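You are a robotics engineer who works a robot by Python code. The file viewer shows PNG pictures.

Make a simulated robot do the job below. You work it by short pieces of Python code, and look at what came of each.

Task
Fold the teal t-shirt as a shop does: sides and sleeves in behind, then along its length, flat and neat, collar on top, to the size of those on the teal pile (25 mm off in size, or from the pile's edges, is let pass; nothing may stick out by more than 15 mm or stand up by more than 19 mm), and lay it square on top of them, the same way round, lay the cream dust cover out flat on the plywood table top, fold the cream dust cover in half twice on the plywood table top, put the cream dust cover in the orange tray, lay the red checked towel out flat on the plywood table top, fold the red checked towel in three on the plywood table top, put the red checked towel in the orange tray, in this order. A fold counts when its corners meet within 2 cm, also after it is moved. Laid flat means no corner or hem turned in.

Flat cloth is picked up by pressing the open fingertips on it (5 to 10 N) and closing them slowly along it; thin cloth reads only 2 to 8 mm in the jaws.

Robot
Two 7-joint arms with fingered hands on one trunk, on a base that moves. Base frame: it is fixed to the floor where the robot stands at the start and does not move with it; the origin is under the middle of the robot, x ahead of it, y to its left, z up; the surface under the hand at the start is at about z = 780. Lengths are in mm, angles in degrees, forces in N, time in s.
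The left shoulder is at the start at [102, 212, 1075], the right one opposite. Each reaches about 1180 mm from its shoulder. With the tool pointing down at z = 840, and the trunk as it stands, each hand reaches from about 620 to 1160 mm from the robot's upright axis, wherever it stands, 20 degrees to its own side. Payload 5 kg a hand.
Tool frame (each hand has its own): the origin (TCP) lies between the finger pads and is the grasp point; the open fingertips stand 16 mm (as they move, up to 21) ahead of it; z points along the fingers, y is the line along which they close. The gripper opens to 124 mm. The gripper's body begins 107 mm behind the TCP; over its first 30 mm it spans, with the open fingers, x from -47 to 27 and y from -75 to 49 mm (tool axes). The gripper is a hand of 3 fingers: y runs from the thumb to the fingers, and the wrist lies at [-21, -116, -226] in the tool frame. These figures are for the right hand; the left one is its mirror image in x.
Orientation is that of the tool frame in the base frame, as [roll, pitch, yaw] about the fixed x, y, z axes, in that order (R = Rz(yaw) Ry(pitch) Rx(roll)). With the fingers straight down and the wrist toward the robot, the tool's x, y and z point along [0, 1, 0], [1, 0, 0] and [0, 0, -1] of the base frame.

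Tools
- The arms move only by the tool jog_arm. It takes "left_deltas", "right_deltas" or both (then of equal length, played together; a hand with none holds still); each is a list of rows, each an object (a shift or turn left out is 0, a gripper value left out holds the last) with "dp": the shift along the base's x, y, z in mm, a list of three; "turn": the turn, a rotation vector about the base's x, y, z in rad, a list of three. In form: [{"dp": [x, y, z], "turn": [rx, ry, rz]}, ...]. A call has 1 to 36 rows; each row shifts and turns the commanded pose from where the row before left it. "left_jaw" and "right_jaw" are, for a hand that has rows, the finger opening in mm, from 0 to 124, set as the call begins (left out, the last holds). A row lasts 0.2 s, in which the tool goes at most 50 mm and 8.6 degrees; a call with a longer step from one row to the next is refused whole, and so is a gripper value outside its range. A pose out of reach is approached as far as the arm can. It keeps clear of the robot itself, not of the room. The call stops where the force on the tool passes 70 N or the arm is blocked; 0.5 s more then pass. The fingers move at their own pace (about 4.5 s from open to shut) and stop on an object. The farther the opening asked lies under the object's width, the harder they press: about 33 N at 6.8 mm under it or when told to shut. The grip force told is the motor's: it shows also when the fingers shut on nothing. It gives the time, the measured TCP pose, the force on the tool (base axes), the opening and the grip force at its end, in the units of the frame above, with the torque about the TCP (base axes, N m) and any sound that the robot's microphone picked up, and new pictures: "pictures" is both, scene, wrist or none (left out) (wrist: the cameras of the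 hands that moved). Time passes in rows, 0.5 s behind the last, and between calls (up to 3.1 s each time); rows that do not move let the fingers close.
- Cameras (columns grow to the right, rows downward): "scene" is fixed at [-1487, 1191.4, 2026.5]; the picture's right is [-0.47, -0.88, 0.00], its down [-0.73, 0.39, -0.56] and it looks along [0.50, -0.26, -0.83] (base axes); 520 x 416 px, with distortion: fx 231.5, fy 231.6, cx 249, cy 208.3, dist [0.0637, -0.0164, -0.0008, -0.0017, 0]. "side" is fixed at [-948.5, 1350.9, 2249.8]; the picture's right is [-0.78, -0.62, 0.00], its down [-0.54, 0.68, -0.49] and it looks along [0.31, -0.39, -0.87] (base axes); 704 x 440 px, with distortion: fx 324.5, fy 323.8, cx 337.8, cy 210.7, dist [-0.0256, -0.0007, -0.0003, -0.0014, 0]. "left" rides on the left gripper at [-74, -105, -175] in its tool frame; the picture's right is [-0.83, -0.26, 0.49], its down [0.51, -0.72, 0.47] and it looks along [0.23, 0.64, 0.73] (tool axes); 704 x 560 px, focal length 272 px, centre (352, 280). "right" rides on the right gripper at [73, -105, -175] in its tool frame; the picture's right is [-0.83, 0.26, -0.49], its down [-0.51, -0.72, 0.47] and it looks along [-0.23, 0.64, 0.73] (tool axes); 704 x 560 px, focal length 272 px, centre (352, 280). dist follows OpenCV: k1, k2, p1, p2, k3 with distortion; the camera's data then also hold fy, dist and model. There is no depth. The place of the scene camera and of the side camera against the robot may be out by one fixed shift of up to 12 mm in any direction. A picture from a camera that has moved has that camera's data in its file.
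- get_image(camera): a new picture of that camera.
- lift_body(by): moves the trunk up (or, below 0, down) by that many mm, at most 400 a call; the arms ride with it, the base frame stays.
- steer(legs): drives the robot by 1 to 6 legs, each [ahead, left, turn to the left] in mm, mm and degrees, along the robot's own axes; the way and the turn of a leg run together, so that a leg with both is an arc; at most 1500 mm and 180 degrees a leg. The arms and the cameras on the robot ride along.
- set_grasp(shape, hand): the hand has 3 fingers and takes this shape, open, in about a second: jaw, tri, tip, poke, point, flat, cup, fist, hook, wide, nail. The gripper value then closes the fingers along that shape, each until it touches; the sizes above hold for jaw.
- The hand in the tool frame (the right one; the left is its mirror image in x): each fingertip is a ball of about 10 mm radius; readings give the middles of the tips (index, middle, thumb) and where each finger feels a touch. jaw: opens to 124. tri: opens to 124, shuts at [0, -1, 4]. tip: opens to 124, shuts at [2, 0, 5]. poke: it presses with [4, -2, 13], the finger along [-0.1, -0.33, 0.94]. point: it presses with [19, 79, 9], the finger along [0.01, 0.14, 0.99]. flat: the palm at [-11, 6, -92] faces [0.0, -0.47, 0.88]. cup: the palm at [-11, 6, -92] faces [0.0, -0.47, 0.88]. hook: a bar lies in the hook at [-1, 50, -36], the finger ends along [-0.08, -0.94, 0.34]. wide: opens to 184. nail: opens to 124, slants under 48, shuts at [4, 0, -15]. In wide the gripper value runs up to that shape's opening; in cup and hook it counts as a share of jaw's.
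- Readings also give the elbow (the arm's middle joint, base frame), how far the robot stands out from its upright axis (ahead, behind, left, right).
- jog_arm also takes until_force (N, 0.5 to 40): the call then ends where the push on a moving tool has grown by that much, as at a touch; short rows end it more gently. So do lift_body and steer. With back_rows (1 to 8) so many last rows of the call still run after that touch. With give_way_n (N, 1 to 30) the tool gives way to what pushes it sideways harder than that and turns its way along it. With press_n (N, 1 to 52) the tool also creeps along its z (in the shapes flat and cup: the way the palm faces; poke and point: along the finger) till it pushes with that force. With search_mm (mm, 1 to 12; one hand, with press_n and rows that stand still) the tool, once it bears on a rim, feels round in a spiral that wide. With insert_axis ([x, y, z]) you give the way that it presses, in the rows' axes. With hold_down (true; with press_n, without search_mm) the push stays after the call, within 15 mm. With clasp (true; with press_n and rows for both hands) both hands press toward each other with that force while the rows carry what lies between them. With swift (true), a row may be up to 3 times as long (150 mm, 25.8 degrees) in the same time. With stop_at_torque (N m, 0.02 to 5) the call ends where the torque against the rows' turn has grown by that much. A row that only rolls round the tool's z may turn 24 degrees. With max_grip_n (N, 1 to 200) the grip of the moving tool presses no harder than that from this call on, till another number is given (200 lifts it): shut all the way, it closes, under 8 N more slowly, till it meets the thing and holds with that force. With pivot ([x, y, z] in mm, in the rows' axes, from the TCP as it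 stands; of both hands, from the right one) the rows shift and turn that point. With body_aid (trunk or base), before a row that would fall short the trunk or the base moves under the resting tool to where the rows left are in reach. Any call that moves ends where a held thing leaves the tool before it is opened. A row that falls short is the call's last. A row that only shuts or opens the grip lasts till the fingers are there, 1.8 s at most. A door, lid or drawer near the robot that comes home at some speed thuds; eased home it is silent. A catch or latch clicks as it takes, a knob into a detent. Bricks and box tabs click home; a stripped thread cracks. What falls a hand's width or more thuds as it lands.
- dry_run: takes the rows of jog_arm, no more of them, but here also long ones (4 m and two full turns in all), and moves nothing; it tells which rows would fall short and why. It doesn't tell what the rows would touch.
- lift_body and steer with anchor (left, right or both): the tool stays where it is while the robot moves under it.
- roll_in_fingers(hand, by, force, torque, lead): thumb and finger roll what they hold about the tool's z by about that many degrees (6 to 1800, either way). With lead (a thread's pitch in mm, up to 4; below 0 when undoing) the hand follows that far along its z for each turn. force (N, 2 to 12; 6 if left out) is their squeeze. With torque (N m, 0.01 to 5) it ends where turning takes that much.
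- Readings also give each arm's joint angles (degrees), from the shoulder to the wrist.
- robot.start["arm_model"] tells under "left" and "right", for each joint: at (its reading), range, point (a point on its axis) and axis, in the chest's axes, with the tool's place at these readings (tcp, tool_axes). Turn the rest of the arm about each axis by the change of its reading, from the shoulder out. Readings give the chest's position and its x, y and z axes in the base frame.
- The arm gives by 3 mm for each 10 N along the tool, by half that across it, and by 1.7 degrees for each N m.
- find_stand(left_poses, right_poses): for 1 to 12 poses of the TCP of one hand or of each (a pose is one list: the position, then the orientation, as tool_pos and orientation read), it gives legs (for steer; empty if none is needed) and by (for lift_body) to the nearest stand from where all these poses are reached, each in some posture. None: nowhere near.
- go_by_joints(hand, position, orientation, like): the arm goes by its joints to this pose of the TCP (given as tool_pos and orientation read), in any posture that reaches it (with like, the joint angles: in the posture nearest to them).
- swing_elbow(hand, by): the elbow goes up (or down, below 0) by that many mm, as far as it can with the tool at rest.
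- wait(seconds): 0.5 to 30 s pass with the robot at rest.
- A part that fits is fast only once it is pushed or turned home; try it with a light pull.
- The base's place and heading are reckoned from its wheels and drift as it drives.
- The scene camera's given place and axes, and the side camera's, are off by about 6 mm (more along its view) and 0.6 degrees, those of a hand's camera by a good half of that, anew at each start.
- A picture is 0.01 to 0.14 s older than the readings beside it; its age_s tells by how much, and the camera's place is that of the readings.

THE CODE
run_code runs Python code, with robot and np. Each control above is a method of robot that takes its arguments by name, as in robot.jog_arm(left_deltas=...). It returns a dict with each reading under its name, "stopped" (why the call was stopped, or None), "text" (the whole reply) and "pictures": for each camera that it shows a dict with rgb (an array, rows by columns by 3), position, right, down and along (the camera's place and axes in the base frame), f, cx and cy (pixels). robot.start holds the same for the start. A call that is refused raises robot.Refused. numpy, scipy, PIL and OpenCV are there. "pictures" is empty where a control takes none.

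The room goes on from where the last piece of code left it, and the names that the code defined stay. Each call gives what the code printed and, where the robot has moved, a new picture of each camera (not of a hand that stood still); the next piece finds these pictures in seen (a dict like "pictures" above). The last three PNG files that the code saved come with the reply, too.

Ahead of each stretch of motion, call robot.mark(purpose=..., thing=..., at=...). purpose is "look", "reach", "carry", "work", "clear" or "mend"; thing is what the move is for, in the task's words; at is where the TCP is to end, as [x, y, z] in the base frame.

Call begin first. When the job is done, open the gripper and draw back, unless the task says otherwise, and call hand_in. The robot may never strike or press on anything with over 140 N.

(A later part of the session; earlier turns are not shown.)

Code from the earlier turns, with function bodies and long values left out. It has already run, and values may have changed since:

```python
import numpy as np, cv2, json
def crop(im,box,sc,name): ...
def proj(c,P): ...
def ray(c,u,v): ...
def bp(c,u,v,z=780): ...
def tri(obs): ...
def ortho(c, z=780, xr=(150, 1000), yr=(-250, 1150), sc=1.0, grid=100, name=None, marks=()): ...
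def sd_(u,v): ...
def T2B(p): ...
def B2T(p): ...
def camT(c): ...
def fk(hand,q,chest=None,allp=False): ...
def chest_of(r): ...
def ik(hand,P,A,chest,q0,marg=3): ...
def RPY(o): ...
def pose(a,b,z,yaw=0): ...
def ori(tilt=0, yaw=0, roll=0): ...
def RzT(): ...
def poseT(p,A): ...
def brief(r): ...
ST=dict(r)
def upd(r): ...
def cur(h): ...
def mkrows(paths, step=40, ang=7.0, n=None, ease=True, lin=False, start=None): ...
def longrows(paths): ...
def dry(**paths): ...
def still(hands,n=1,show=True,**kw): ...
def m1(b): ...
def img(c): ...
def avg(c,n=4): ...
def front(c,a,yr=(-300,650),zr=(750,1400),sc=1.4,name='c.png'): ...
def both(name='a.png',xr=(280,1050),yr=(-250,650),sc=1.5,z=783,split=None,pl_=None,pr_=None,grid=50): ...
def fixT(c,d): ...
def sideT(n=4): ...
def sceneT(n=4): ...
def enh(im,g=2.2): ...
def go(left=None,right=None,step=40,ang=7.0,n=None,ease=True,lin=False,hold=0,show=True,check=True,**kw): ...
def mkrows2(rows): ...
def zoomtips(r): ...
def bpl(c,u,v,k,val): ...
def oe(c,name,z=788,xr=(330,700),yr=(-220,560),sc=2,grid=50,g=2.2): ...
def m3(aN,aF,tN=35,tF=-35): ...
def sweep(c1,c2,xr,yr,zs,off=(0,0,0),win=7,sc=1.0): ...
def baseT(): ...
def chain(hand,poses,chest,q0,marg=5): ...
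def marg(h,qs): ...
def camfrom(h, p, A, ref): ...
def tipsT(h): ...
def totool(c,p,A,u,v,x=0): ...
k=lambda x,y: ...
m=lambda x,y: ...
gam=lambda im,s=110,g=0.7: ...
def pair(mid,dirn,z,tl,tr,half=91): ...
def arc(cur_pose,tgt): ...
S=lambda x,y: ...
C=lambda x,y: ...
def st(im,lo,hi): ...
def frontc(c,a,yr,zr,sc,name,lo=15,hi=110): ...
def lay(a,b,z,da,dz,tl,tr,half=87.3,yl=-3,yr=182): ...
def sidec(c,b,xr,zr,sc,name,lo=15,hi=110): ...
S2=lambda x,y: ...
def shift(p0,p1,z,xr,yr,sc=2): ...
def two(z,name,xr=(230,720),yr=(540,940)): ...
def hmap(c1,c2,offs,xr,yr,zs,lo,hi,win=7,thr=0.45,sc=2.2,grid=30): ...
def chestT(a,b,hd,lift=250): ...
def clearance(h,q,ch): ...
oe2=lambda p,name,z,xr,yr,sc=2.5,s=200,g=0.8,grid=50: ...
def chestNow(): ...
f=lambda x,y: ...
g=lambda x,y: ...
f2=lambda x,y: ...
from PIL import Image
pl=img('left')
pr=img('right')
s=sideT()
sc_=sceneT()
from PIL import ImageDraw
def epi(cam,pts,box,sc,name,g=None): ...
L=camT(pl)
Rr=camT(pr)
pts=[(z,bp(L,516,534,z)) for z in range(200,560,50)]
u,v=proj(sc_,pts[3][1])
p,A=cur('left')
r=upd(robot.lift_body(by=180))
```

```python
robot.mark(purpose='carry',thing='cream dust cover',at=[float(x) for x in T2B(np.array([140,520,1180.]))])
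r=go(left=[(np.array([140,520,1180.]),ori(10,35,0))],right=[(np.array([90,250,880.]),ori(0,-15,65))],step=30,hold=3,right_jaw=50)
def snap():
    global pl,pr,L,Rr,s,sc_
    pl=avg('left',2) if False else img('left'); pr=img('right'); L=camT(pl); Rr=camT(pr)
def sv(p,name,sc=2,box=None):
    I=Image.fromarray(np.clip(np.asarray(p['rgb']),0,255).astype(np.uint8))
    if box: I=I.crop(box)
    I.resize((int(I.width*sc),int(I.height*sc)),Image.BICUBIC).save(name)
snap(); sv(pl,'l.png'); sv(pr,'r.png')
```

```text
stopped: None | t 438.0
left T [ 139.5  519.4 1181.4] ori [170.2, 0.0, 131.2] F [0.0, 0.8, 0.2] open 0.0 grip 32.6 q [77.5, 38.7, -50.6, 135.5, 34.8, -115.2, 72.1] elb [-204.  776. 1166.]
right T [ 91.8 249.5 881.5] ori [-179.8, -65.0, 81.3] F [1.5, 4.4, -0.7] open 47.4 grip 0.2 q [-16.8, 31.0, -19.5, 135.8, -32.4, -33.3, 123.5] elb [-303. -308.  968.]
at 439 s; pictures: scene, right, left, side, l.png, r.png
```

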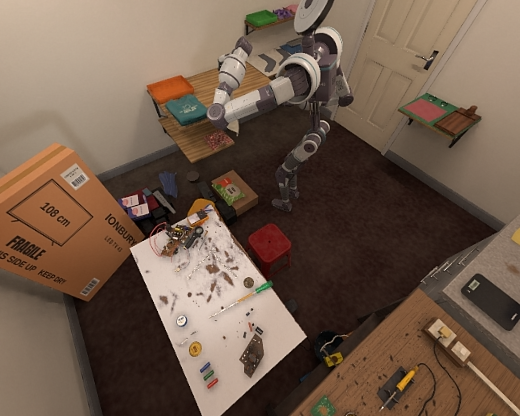

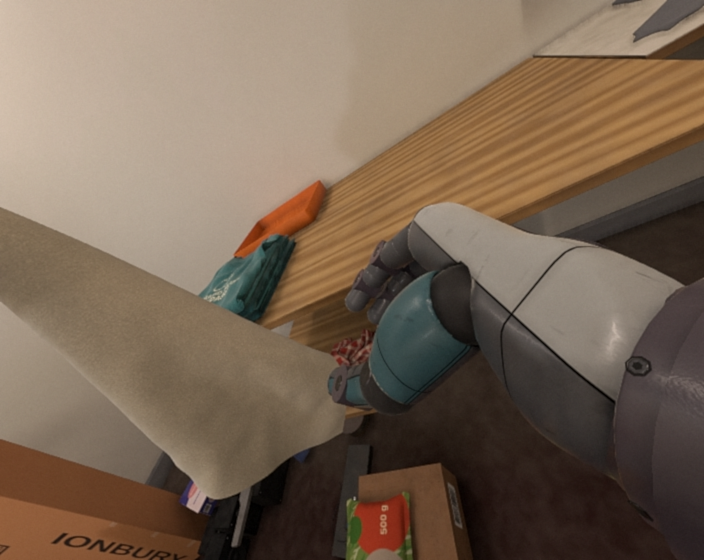

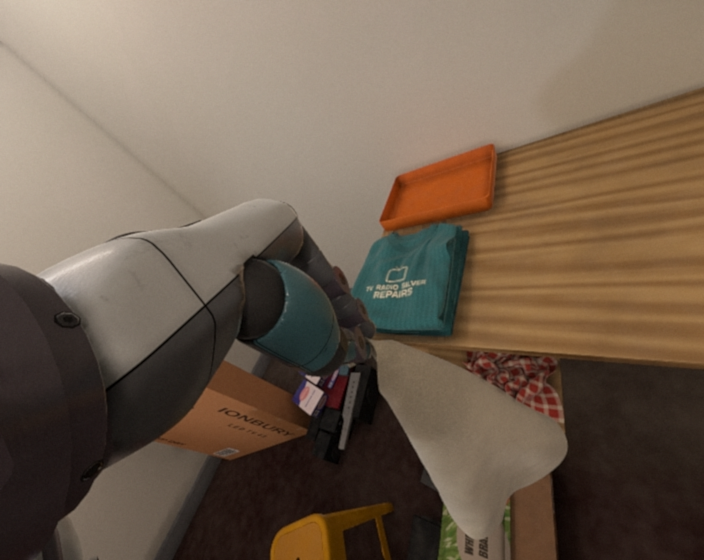

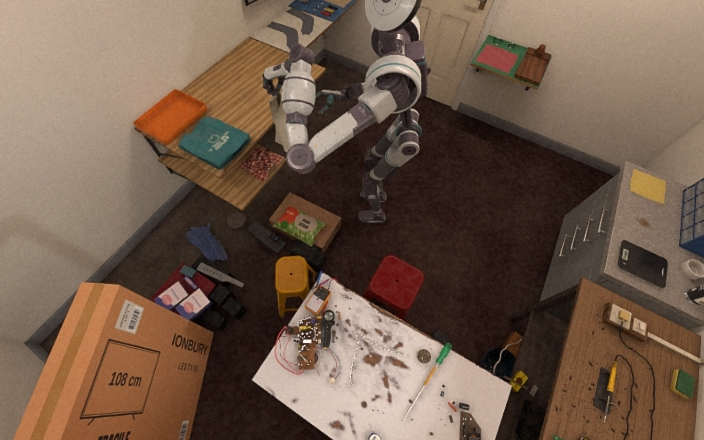

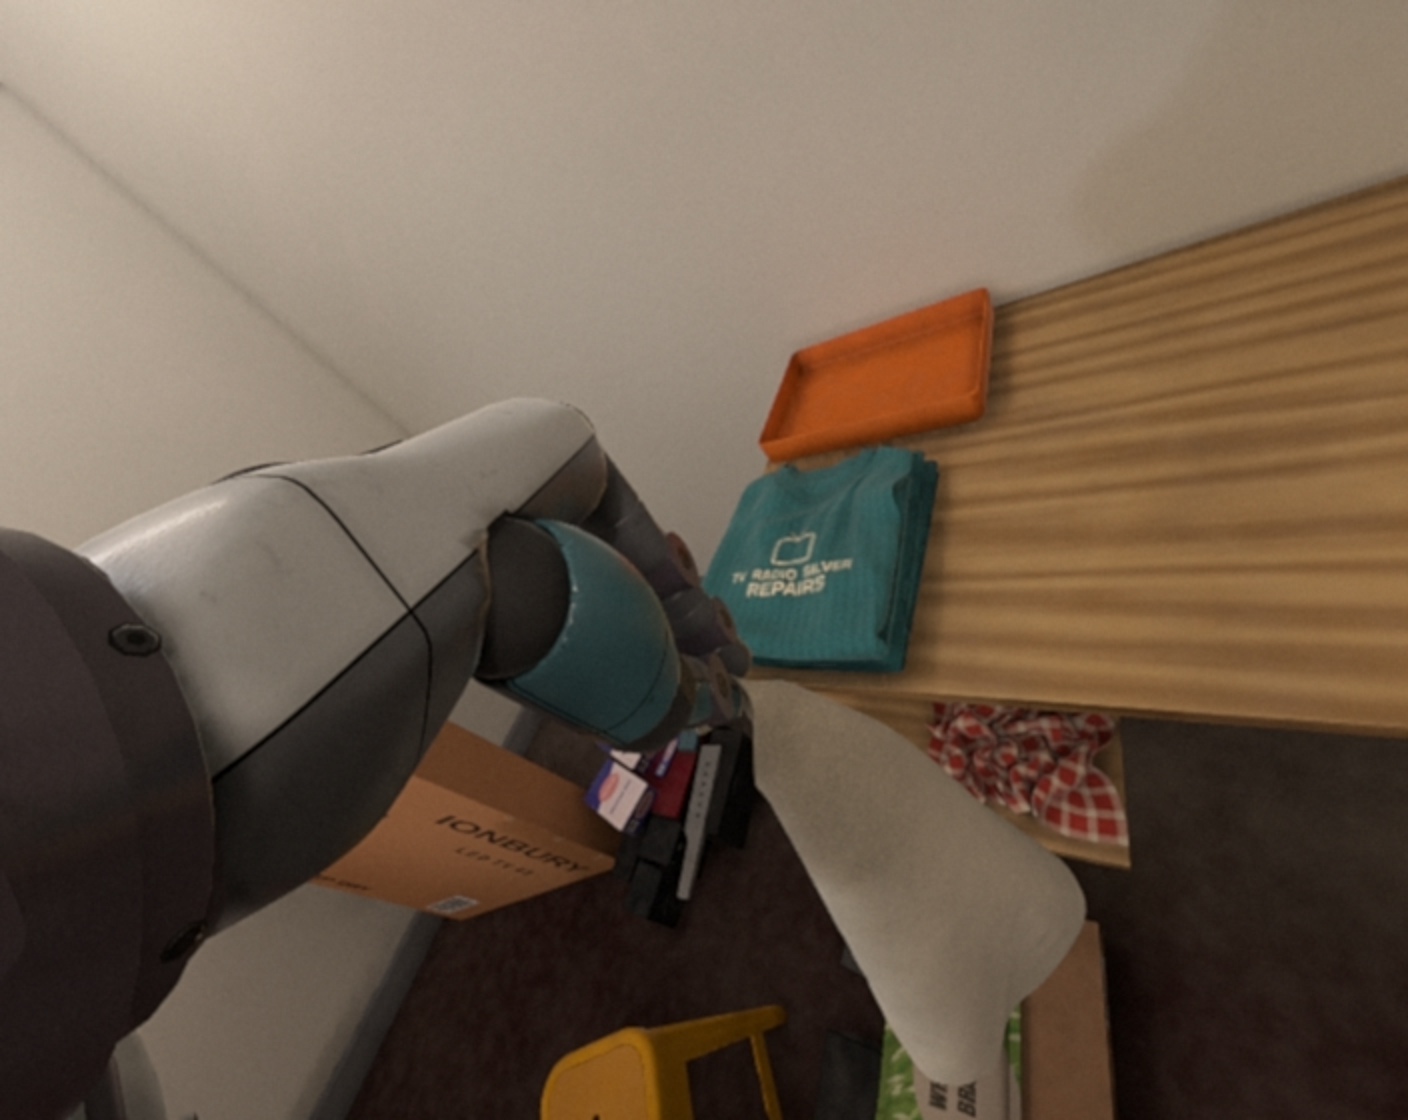

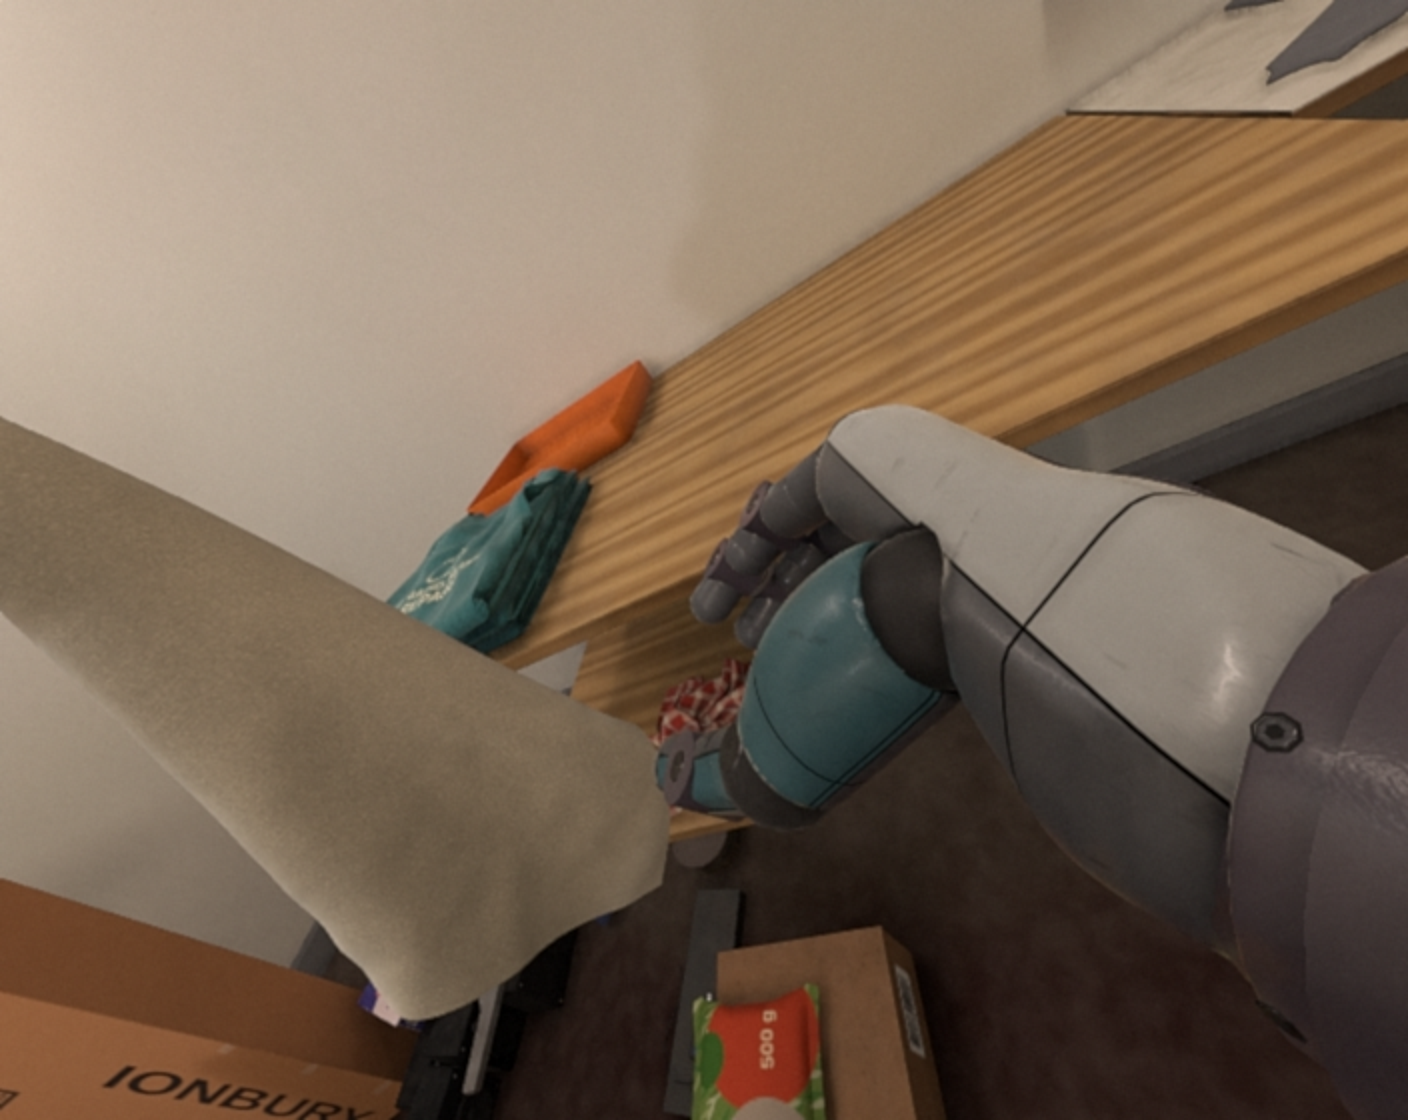

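```python
snap(); s=sideT(6); sc_=sceneT(6)
sv(pr,'r.png',3,(0,180,420,560))
P=np.array([120,480,900.])
pts=[(z,np.array([140,520,z*1.0])) for z in (600,700,800,900,1000,1180)]
u,v=proj(s,P); epi(s,pts,(int(u)-60,int(v)-55,int(u)+60,int(v)+55),9,'a.png')
u,v=proj(sc_,P); epi(sc_,pts,(int(u)-45,int(v)-45,int(u)+45,int(v)+45),11,'b.png')
```

```text
at 444 s; pictures: r.png, a.png, b.png
```

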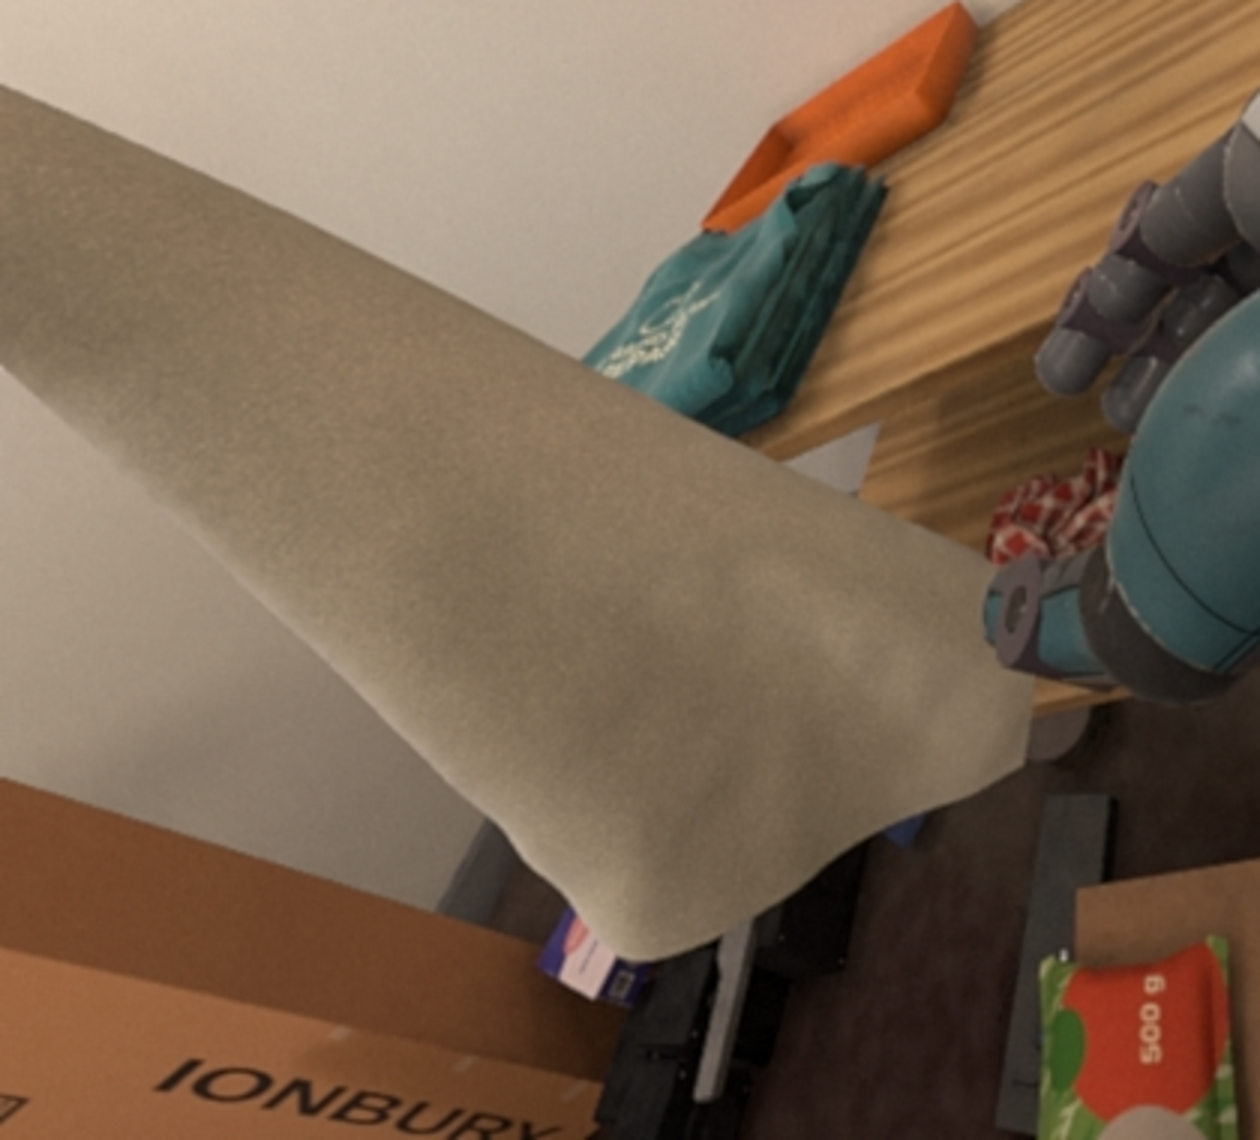

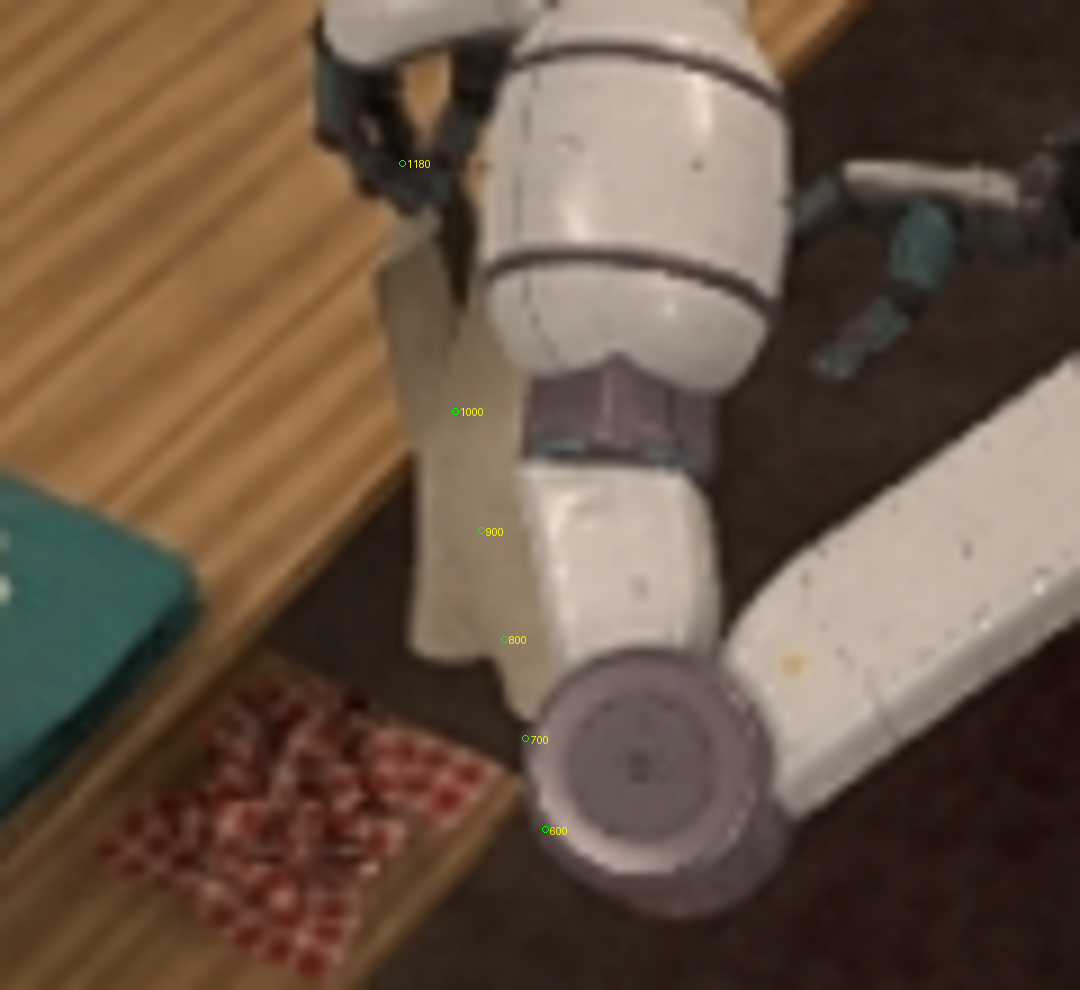

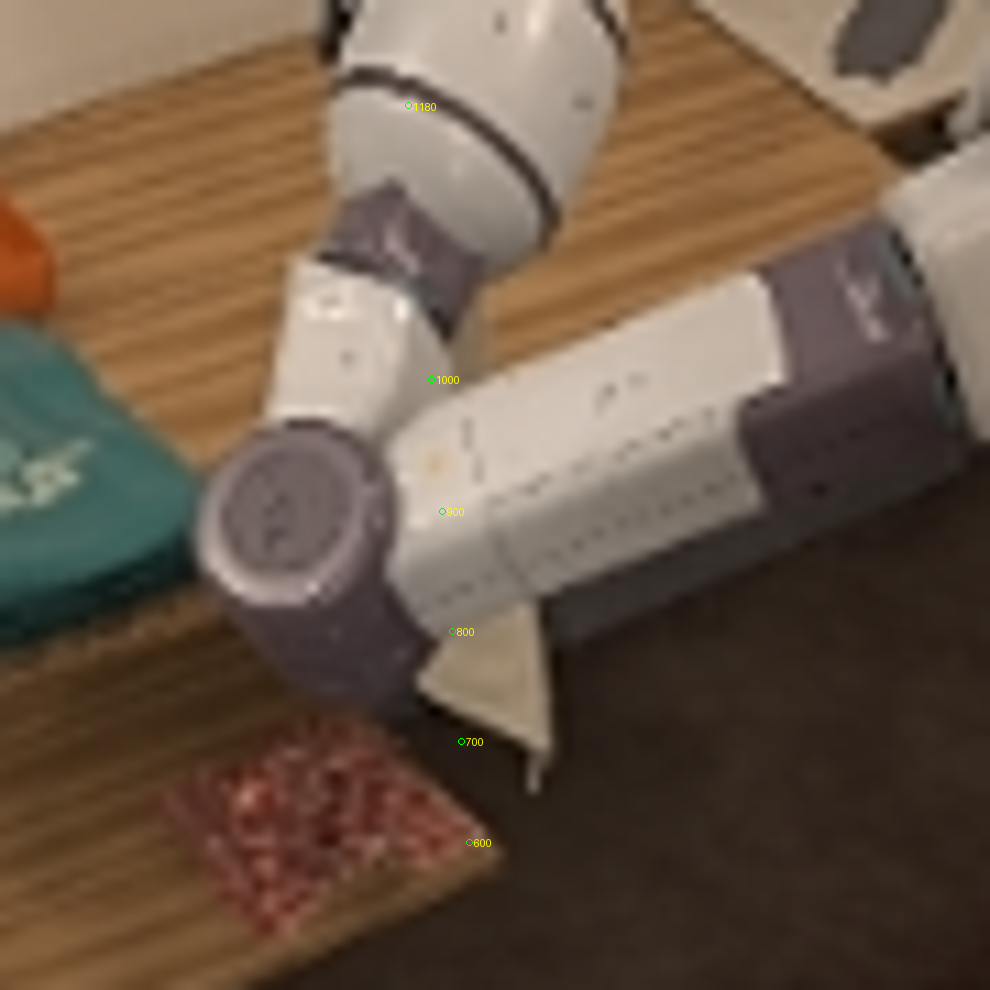

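```python
P=np.array([120,480,900.])
u,v=proj(s,P); so=(int(u)-60,int(v)-55)
u,v=proj(sc_,P); co=(int(u)-45,int(v)-45)
S_=lambda x,y:(s,so[0]+x/9-0.5,so[1]+y/9-0.5)
C_=lambda x,y:(sc_,co[0]+x/11-0.5,co[1]+y/11-0.5)
R_=lambda x,y:(Rr,x/3-0.5,180+y/3-0.5)
print('C2',tri([C_(533,792),R_(1025,765)]))
print('lobe',tri([C_(550,745),R_(640,960)]))
print('c a',tri([C_(415,682),S_(412,650)]))
print('c b',tri([C_(415,682),S_(525,718)]))
hand=cur('left')[0]
for z in range(650,900,25):
    Q=bp(*C_(415,682),z); print(z,Q.round(),np.linalg.norm(Q-hand).round(), ((np.array(proj(s,Q))+0.5-so)*9).round(), np.round(proj(L,Q)), np.round(proj(Rr,Q)))
im=np.asarray(s['rgb']).astype(float)[so[1]:so[1]+110,so[0]+30:so[0]+80]
g=im.mean(2); g=np.clip((g-85)/(140-85),0,1)*255
Image.fromarray(g.astype(np.uint8)).resize((500,1100),Image.BICUBIC).save('a.png')
sv(pl,'l.png',4,(340,310,600,560))
```

```text
C2 (array([144.1417982 , 452.08796667, 615.87889447]), [array([0.1, 0.2]), array([-0.6, -1. ])])
lobe (array([ 23.55993297, 511.07298862, 772.51186321]), [array([-0.4, -0.5]), array([1.6, 4.8])])
c a (array([286.47997804, 475.16318612, 650.41659943]), [array([ 0.4, -0.4]), array([-0.4,  0.7])])
c b (array([ 68.22451128, 589.78986288, 831.53373153]), [array([ 0.4, -0.4]), array([-0.4,  0.7])])
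650 [284. 481. 650.] 552.0 [406. 663.] [518. 391.] [325. 358.]
675 [254. 497. 675.] 520.0 [420. 672.] [507. 400.] [310. 367.]
700 [224. 512. 700.] 489.0 [434. 680.] [495. 410.] [292. 377.]
725 [194. 528. 725.] 460.0 [449. 689.] [482. 420.] [272. 388.]
750 [164. 544. 750.] 433.0 [465. 699.] [468. 432.] [250. 401.]
775 [134. 560. 775.] 408.0 [481. 709.] [452. 444.] [224. 415.]
800 [104. 575. 800.] 387.0 [497. 719.] [436. 457.] [194. 432.]
825 [ 74. 591. 825.] 369.0 [515. 729.] [418. 471.] [160. 451.]
850 [ 43. 607. 850.] 356.0 [533. 740.] [398. 487.] [119. 474.]
875 [ 13. 623. 875.] 347.0 [552. 751.] [376. 505.] [ 70. 502.]
at 444 s; pictures: a.png, l.png
```

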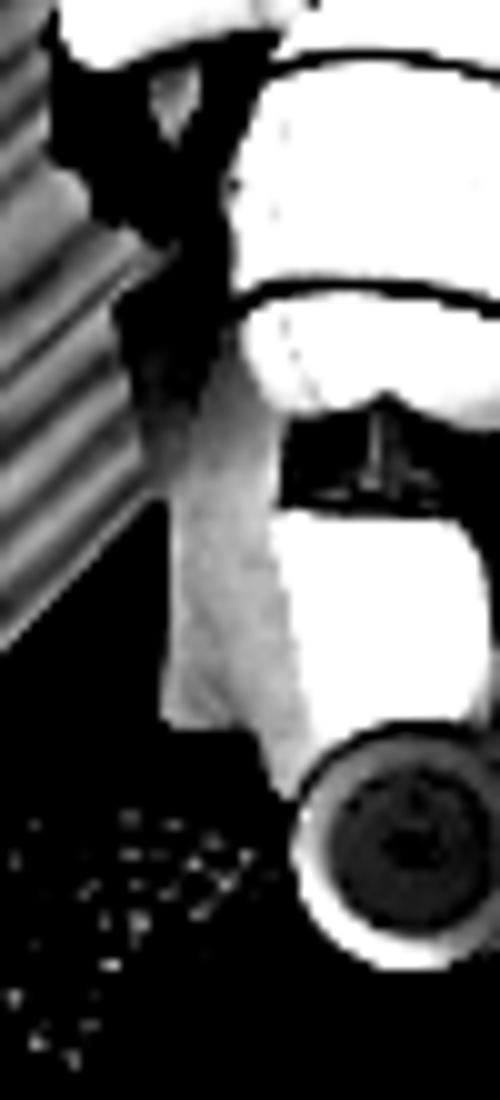

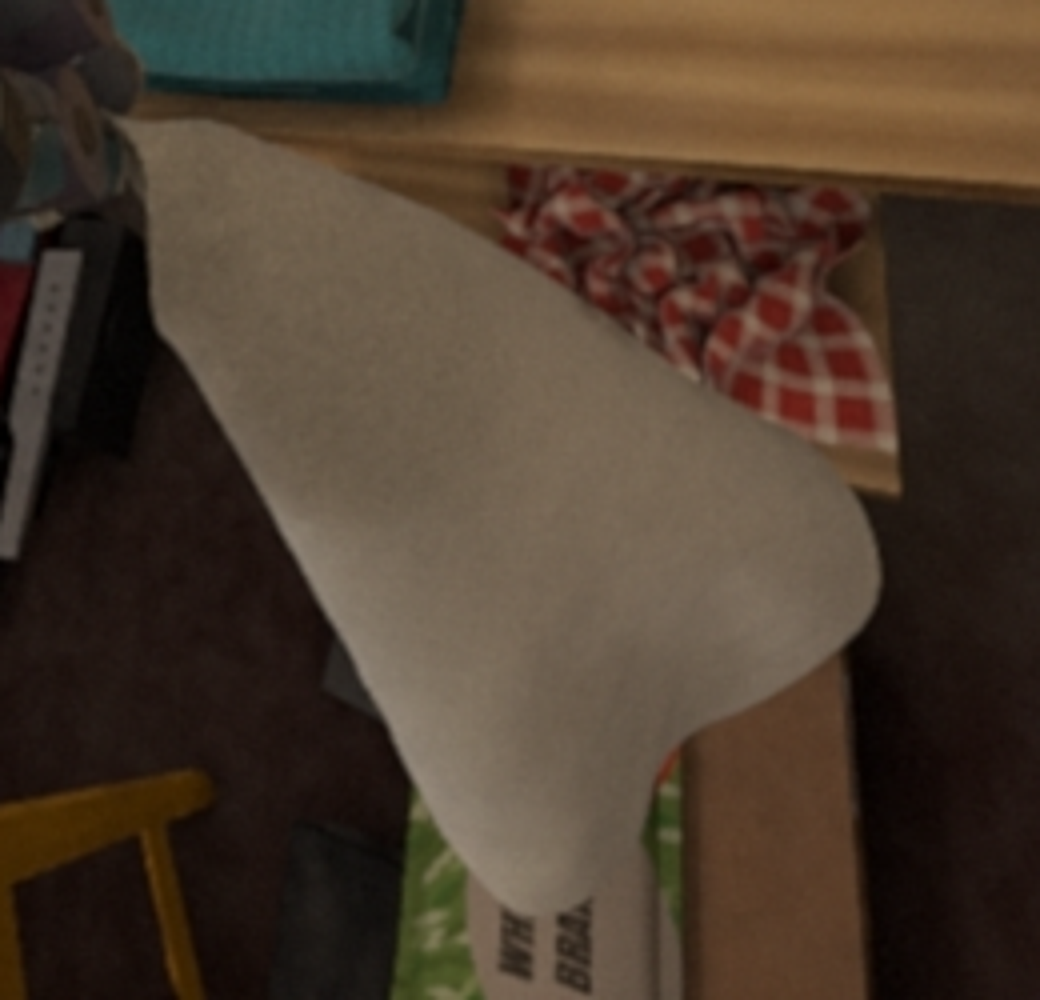

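```python
am=robot.start['arm_model']
print([ (j['range']) for j in am['left']['joints']] if 'joints' in am['left'] else am['left'])
print(ST.keys() if hasattr(ST,'keys') else type(ST))
import dis
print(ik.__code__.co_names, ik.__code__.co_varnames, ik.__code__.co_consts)
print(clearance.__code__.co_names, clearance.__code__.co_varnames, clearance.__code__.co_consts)
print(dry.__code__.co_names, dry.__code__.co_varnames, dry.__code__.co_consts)
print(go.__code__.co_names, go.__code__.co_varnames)
```

```text
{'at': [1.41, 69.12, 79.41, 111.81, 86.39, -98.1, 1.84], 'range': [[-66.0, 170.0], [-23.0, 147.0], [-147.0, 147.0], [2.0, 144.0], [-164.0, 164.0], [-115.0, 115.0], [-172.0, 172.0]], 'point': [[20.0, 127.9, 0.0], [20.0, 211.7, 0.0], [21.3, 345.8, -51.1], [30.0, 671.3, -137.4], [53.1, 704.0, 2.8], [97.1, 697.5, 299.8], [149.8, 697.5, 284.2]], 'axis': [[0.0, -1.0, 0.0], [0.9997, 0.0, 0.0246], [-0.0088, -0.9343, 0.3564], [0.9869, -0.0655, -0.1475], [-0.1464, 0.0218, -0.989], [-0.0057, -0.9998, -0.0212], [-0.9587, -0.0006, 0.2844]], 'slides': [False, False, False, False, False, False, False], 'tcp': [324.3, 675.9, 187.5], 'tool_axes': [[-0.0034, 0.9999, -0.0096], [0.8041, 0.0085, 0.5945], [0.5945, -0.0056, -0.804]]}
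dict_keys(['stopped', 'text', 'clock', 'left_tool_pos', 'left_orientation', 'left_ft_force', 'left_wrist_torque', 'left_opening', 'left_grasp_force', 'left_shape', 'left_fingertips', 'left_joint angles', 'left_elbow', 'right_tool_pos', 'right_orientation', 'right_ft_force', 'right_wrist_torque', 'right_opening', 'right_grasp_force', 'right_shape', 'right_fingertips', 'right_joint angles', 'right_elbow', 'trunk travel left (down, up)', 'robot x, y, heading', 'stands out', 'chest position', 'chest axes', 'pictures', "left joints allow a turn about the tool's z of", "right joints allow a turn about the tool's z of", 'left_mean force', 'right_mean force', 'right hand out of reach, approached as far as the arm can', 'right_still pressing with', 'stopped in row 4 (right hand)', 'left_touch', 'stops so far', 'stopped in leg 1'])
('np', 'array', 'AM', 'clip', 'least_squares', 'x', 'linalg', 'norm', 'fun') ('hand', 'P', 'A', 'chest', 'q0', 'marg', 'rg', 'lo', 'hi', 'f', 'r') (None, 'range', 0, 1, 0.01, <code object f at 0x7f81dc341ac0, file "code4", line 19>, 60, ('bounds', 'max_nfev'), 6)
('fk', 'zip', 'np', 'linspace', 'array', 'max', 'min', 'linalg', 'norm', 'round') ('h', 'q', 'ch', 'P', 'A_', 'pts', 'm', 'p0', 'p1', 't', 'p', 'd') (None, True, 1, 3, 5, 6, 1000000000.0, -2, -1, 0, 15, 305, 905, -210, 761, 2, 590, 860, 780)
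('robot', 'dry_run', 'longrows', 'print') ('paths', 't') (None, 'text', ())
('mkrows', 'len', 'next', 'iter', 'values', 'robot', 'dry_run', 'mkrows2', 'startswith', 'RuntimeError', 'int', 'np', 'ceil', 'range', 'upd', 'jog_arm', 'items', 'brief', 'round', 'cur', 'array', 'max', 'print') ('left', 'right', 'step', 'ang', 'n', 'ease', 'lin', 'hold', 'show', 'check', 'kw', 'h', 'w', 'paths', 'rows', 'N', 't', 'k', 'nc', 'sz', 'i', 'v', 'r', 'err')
at 444 s; pictures: none, as the robot has not moved
```

```python
ch=chestNow()
qL=np.array(ST['left_joint angles']); qR=np.array(ST['right_joint angles'])
def track(h,q0,P0,A0,P1,A1,n=8,ch=None):
    from scipy.spatial.transform import Rotation as Ro, Slerp
    ch=ch or chestNow(); q=q0; worst=0
    sl=Slerp([0,1],Ro.from_matrix([A0,A1]))
    for t in np.linspace(0,1,n+1)[1:]:
        res=ik(h,P0+(P1-P0)*t,sl(t).as_matrix(),ch,q); q=res[0]; worst=max(worst,res[1])
    return np.round(q),round(worst,1)
P0,A0=cur('left')
for P in ([140,520,1280],[100,560,1280],[200,480,1280]):
  for yw,tl in ((-60,10),(-90,10),(-120,10),(-90,0),(-90,30),(-120,30)):
    print(P,yw,tl,track('left',qL,P0,A0,np.array(P,float),ori(tl,yw,0)))
P0,A0=cur('right')
for yw in (0,20,40,60):
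  for ro in (45,70,90):
    print('R',yw,ro,track('right',qR,P0,A0,np.array([200,540,900.]),ori(0,yw,ro)))
```

```text
[140, 520, 1280] -60 10 (array([ 79.,  41., -32., 110., 102., -90., -22.]), np.float64(0.0))
[140, 520, 1280] -90 10 (array([  82.,   33.,  -33.,   98.,  115., -105.,  -45.]), np.float64(0.0))
[140, 520, 1280] -120 10 (array([  97.,   35.,  -57.,   89.,  132., -112.,  -73.]), np.float64(0.0))
[140, 520, 1280] -90 0 (array([  86.,   33.,  -37.,  100.,  110., -109.,  -44.]), np.float64(0.0))
[140, 520, 1280] -90 30 (array([ 73.,  33., -26.,  95., 125., -99., -49.]), np.float64(0.0))
[140, 520, 1280] -120 30 (array([  92.,   34.,  -56.,   81.,  146., -112.,  -73.]), np.float64(0.0))
[100, 560, 1280] -60 10 (array([ 76.,  47., -28., 112., 107., -91., -25.]), np.float64(0.0))
[100, 560, 1280] -90 10 (array([  80.,   39.,  -31.,  101.,  119., -107.,  -47.]), np.float64(0.0))
[100, 560, 1280] -120 10 (array([  98.,   42.,  -60.,   92.,  136., -112.,  -76.]), np.float64(0.0))
[100, 560, 1280] -90 0 (array([  84.,   39.,  -35.,  103.,  113., -110.,  -45.]), np.float64(0.0))
[100, 560, 1280] -90 30 (array([  71.,   38.,  -23.,   97.,  129., -102.,  -49.]), np.float64(0.0))
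[100, 560, 1280] -120 30 (array([  95.,   41.,  -61.,   85.,  151., -112.,  -77.]), np.float64(0.0))
[200, 480, 1280] -60 10 (array([ 82.,  34., -36., 105.,  97., -89., -21.]), np.float64(0.0))
[200, 480, 1280] -90 10 (array([  85.,   27.,  -37.,   92.,  111., -104.,  -46.]), np.float64(0.0))
[200, 480, 1280] -120 10 (array([  99.,   26.,  -58.,   80.,  129., -112.,  -74.]), np.float64(0.0))
[200, 480, 1280] -90 0 (array([  89.,   26.,  -41.,   93.,  106., -108.,  -45.]), np.float64(0.0))
[200, 480, 1280] -90 30 (array([ 77.,  26., -29.,  89., 120., -98., -50.]), np.float64(0.0))
[200, 480, 1280] -120 30 (array([  95.,   26.,  -58.,   72.,  143., -112.,  -75.]), np.float64(0.0))
R 0 45 (array([ 34.,  16., -43., 114.,  -4., -66.,  92.]), np.float64(0.0))
R 0 70 (array([ 26.,  19., -41., 110., -13., -35., 112.]), np.float64(0.0))
R 0 90 (array([ 17.,  11., -31., 102., -27.,  -8., 127.]), np.float64(0.0))
R 20 45 (array([ 46.,  29., -53., 110.,  20., -51.,  84.]), np.float64(0.0))
R 20 70 (array([ 45.,  34., -59., 104.,  12., -19., 109.]), np.float64(0.0))
R 20 90 (array([ 35.,  28., -49.,  96.,  -8.,   3., 129.]), np.float64(0.0))
R 40 45 (array([ 64.,  36., -70., 103.,  52., -34.,  64.]), np.float64(0.0))
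R 40 70 (array([ 75.,  38., -94.,  94.,  21.,   6., 118.]), np.float64(0.0))
R 40 90 (array([ 55.,  34., -71.,  85.,  -2.,  23., 138.]), np.float64(0.0))
R 60 45 (array([ 74.,  34., -79.,  91.,  96., -33.,  18.]), np.float64(0.0))
R 60 70 (array([  88.,   31., -110.,   80.,    9.,   32.,  134.]), np.float64(0.0))
R 60 90 (array([ 69.,  29., -85.,  70.,  -4.,  47., 147.]), np.float64(0.0))
at 444 s; pictures: none, as the robot has not moved
```

```python
PL=np.array([130,500,1290.]); PR=np.array([255,370,950.]); AR=ori(0,20,72)
q,_=track('right',qR,*cur('right'),PR,AR); print(q,clearance('right',q,chestNow()))
robot.mark(purpose='reach',thing='cream dust cover, second corner',at=[float(x) for x in T2B(PR)])
r=go(left=[(PL,ori(10,-90,0))],right=[(PR,AR)],step=30,ang=6,hold=4,right_jaw=44)
snap(); sv(pr,'r.png')
```

```text
[ 46.  57. -60. 112.  14.  -6. 119.] (211, array([  84., -289., 1095.]))
stopped: None | t 449.3
left T [ 131.3  498.7 1289.6] ori [169.5, 0.0, 6.6] F [-0.2, 0.9, -0.1] open 0.0 grip 33.2 q [86.9, 38.4, -42.3, 100.9, 120.5, -97.5, -45.8] elb [-183.  786. 1231.]
right T [254.3 369.7 949.2] ori [-179.3, -71.8, 115.6] F [1.7, 5.3, 0.6] open 43.8 grip 0.1 q [45.5, 56.7, -59.1, 112.4, 18.8, -6.3, 114.5] elb [  82. -288. 1093.]
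at 450 s; pictures: scene, right, left, side, r.png
```

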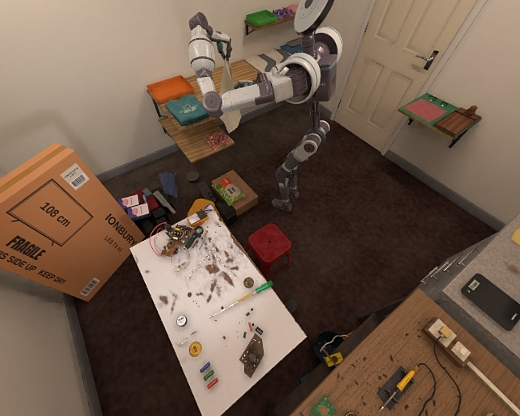

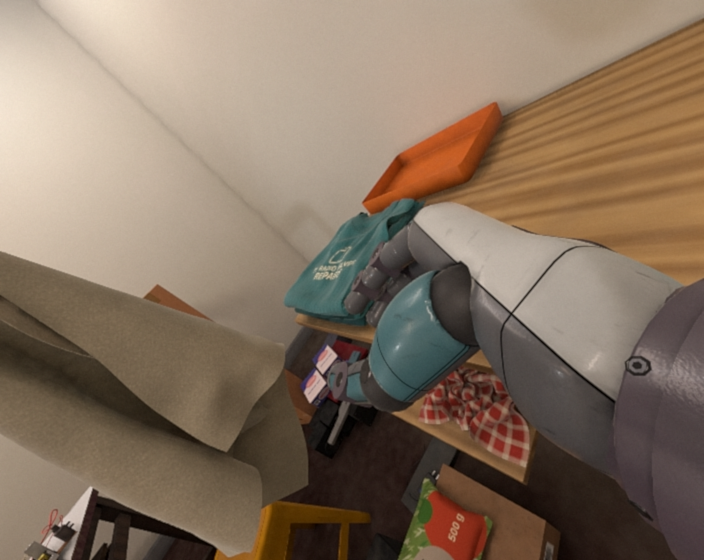

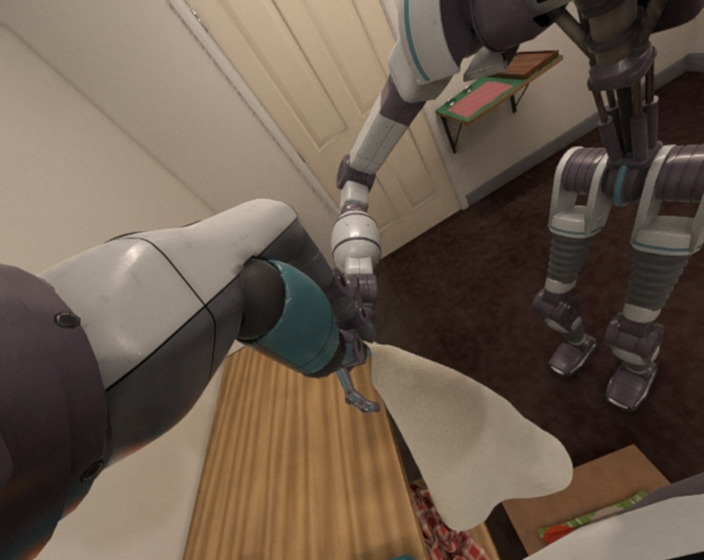

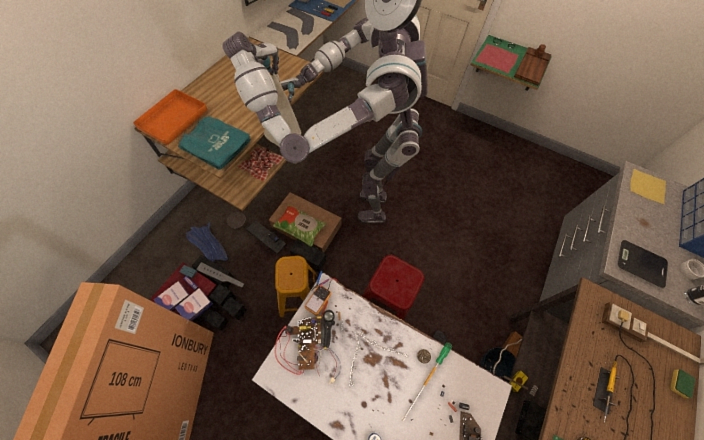

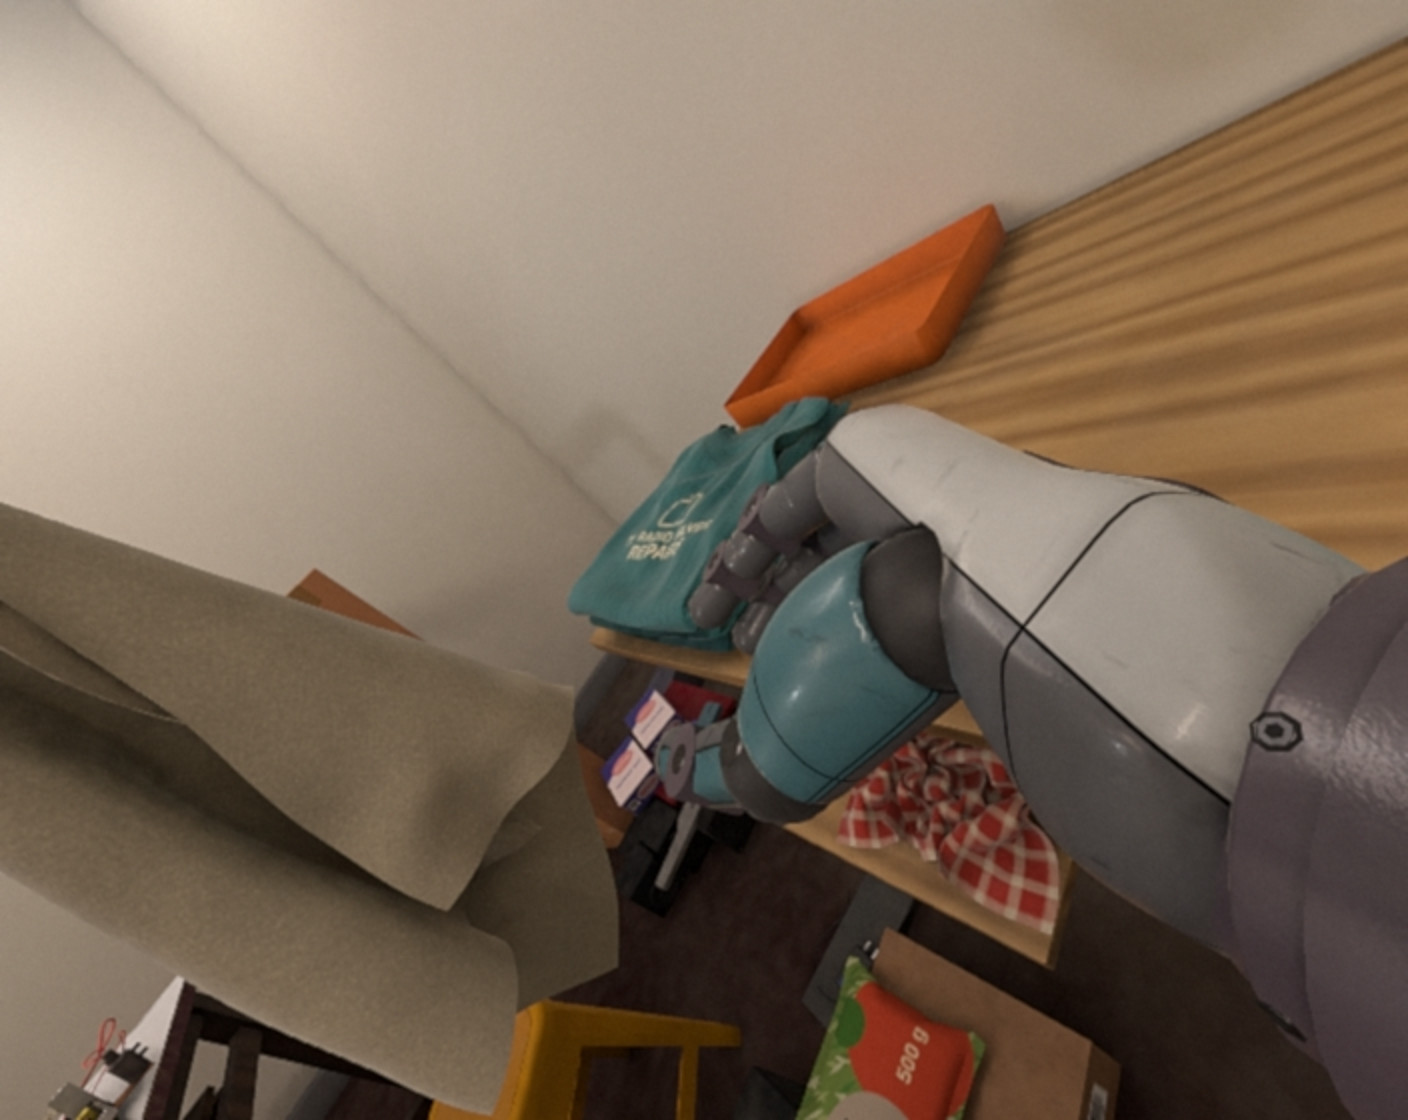

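```python
snap(); s=sideT(6); sc_=sceneT(6)
im=np.asarray(pr['rgb']).astype(float)
I=Image.fromarray(np.clip(255*(im/200)**0.9,0,255).astype(np.uint8)).crop((0,230,380,560)).resize((1330,1155),Image.BICUBIC); I.save('r.png')
hand=cur('left')[0]
pts=[]
for z in range(860,1000,20):
    Q=bp(Rr,223.5,454,z); pts.append((z,Q)); print(z,Q.round(),np.linalg.norm(Q-hand).round(),np.round(proj(L,Q)))
P=pts[3][1]
u,v=proj(s,P); so=(int(u)-45,int(v)-50); epi(s,pts,(int(u)-45,int(v)-50,int(u)+45,int(v)+50),11,'a.png')
u,v=proj(sc_,P); co=(int(u)-35,int(v)-50); epi(sc_,pts,(int(u)-35,int(v)-50,int(u)+35,int(v)+40),12,'b.png')
```

```text
860 [ 72. 626. 860.] 452.0 [576. 544.]
880 [ 84. 586. 880.] 421.0 [544. 507.]
900 [ 97. 546. 900.] 394.0 [516. 475.]
920 [109. 506. 920.] 370.0 [490. 445.]
940 [121. 467. 940.] 351.0 [467. 418.]
960 [134. 427. 960.] 337.0 [445. 394.]
980 [146. 387. 980.] 330.0 [426. 372.]
at 452 s; pictures: r.png, a.png, b.png
```

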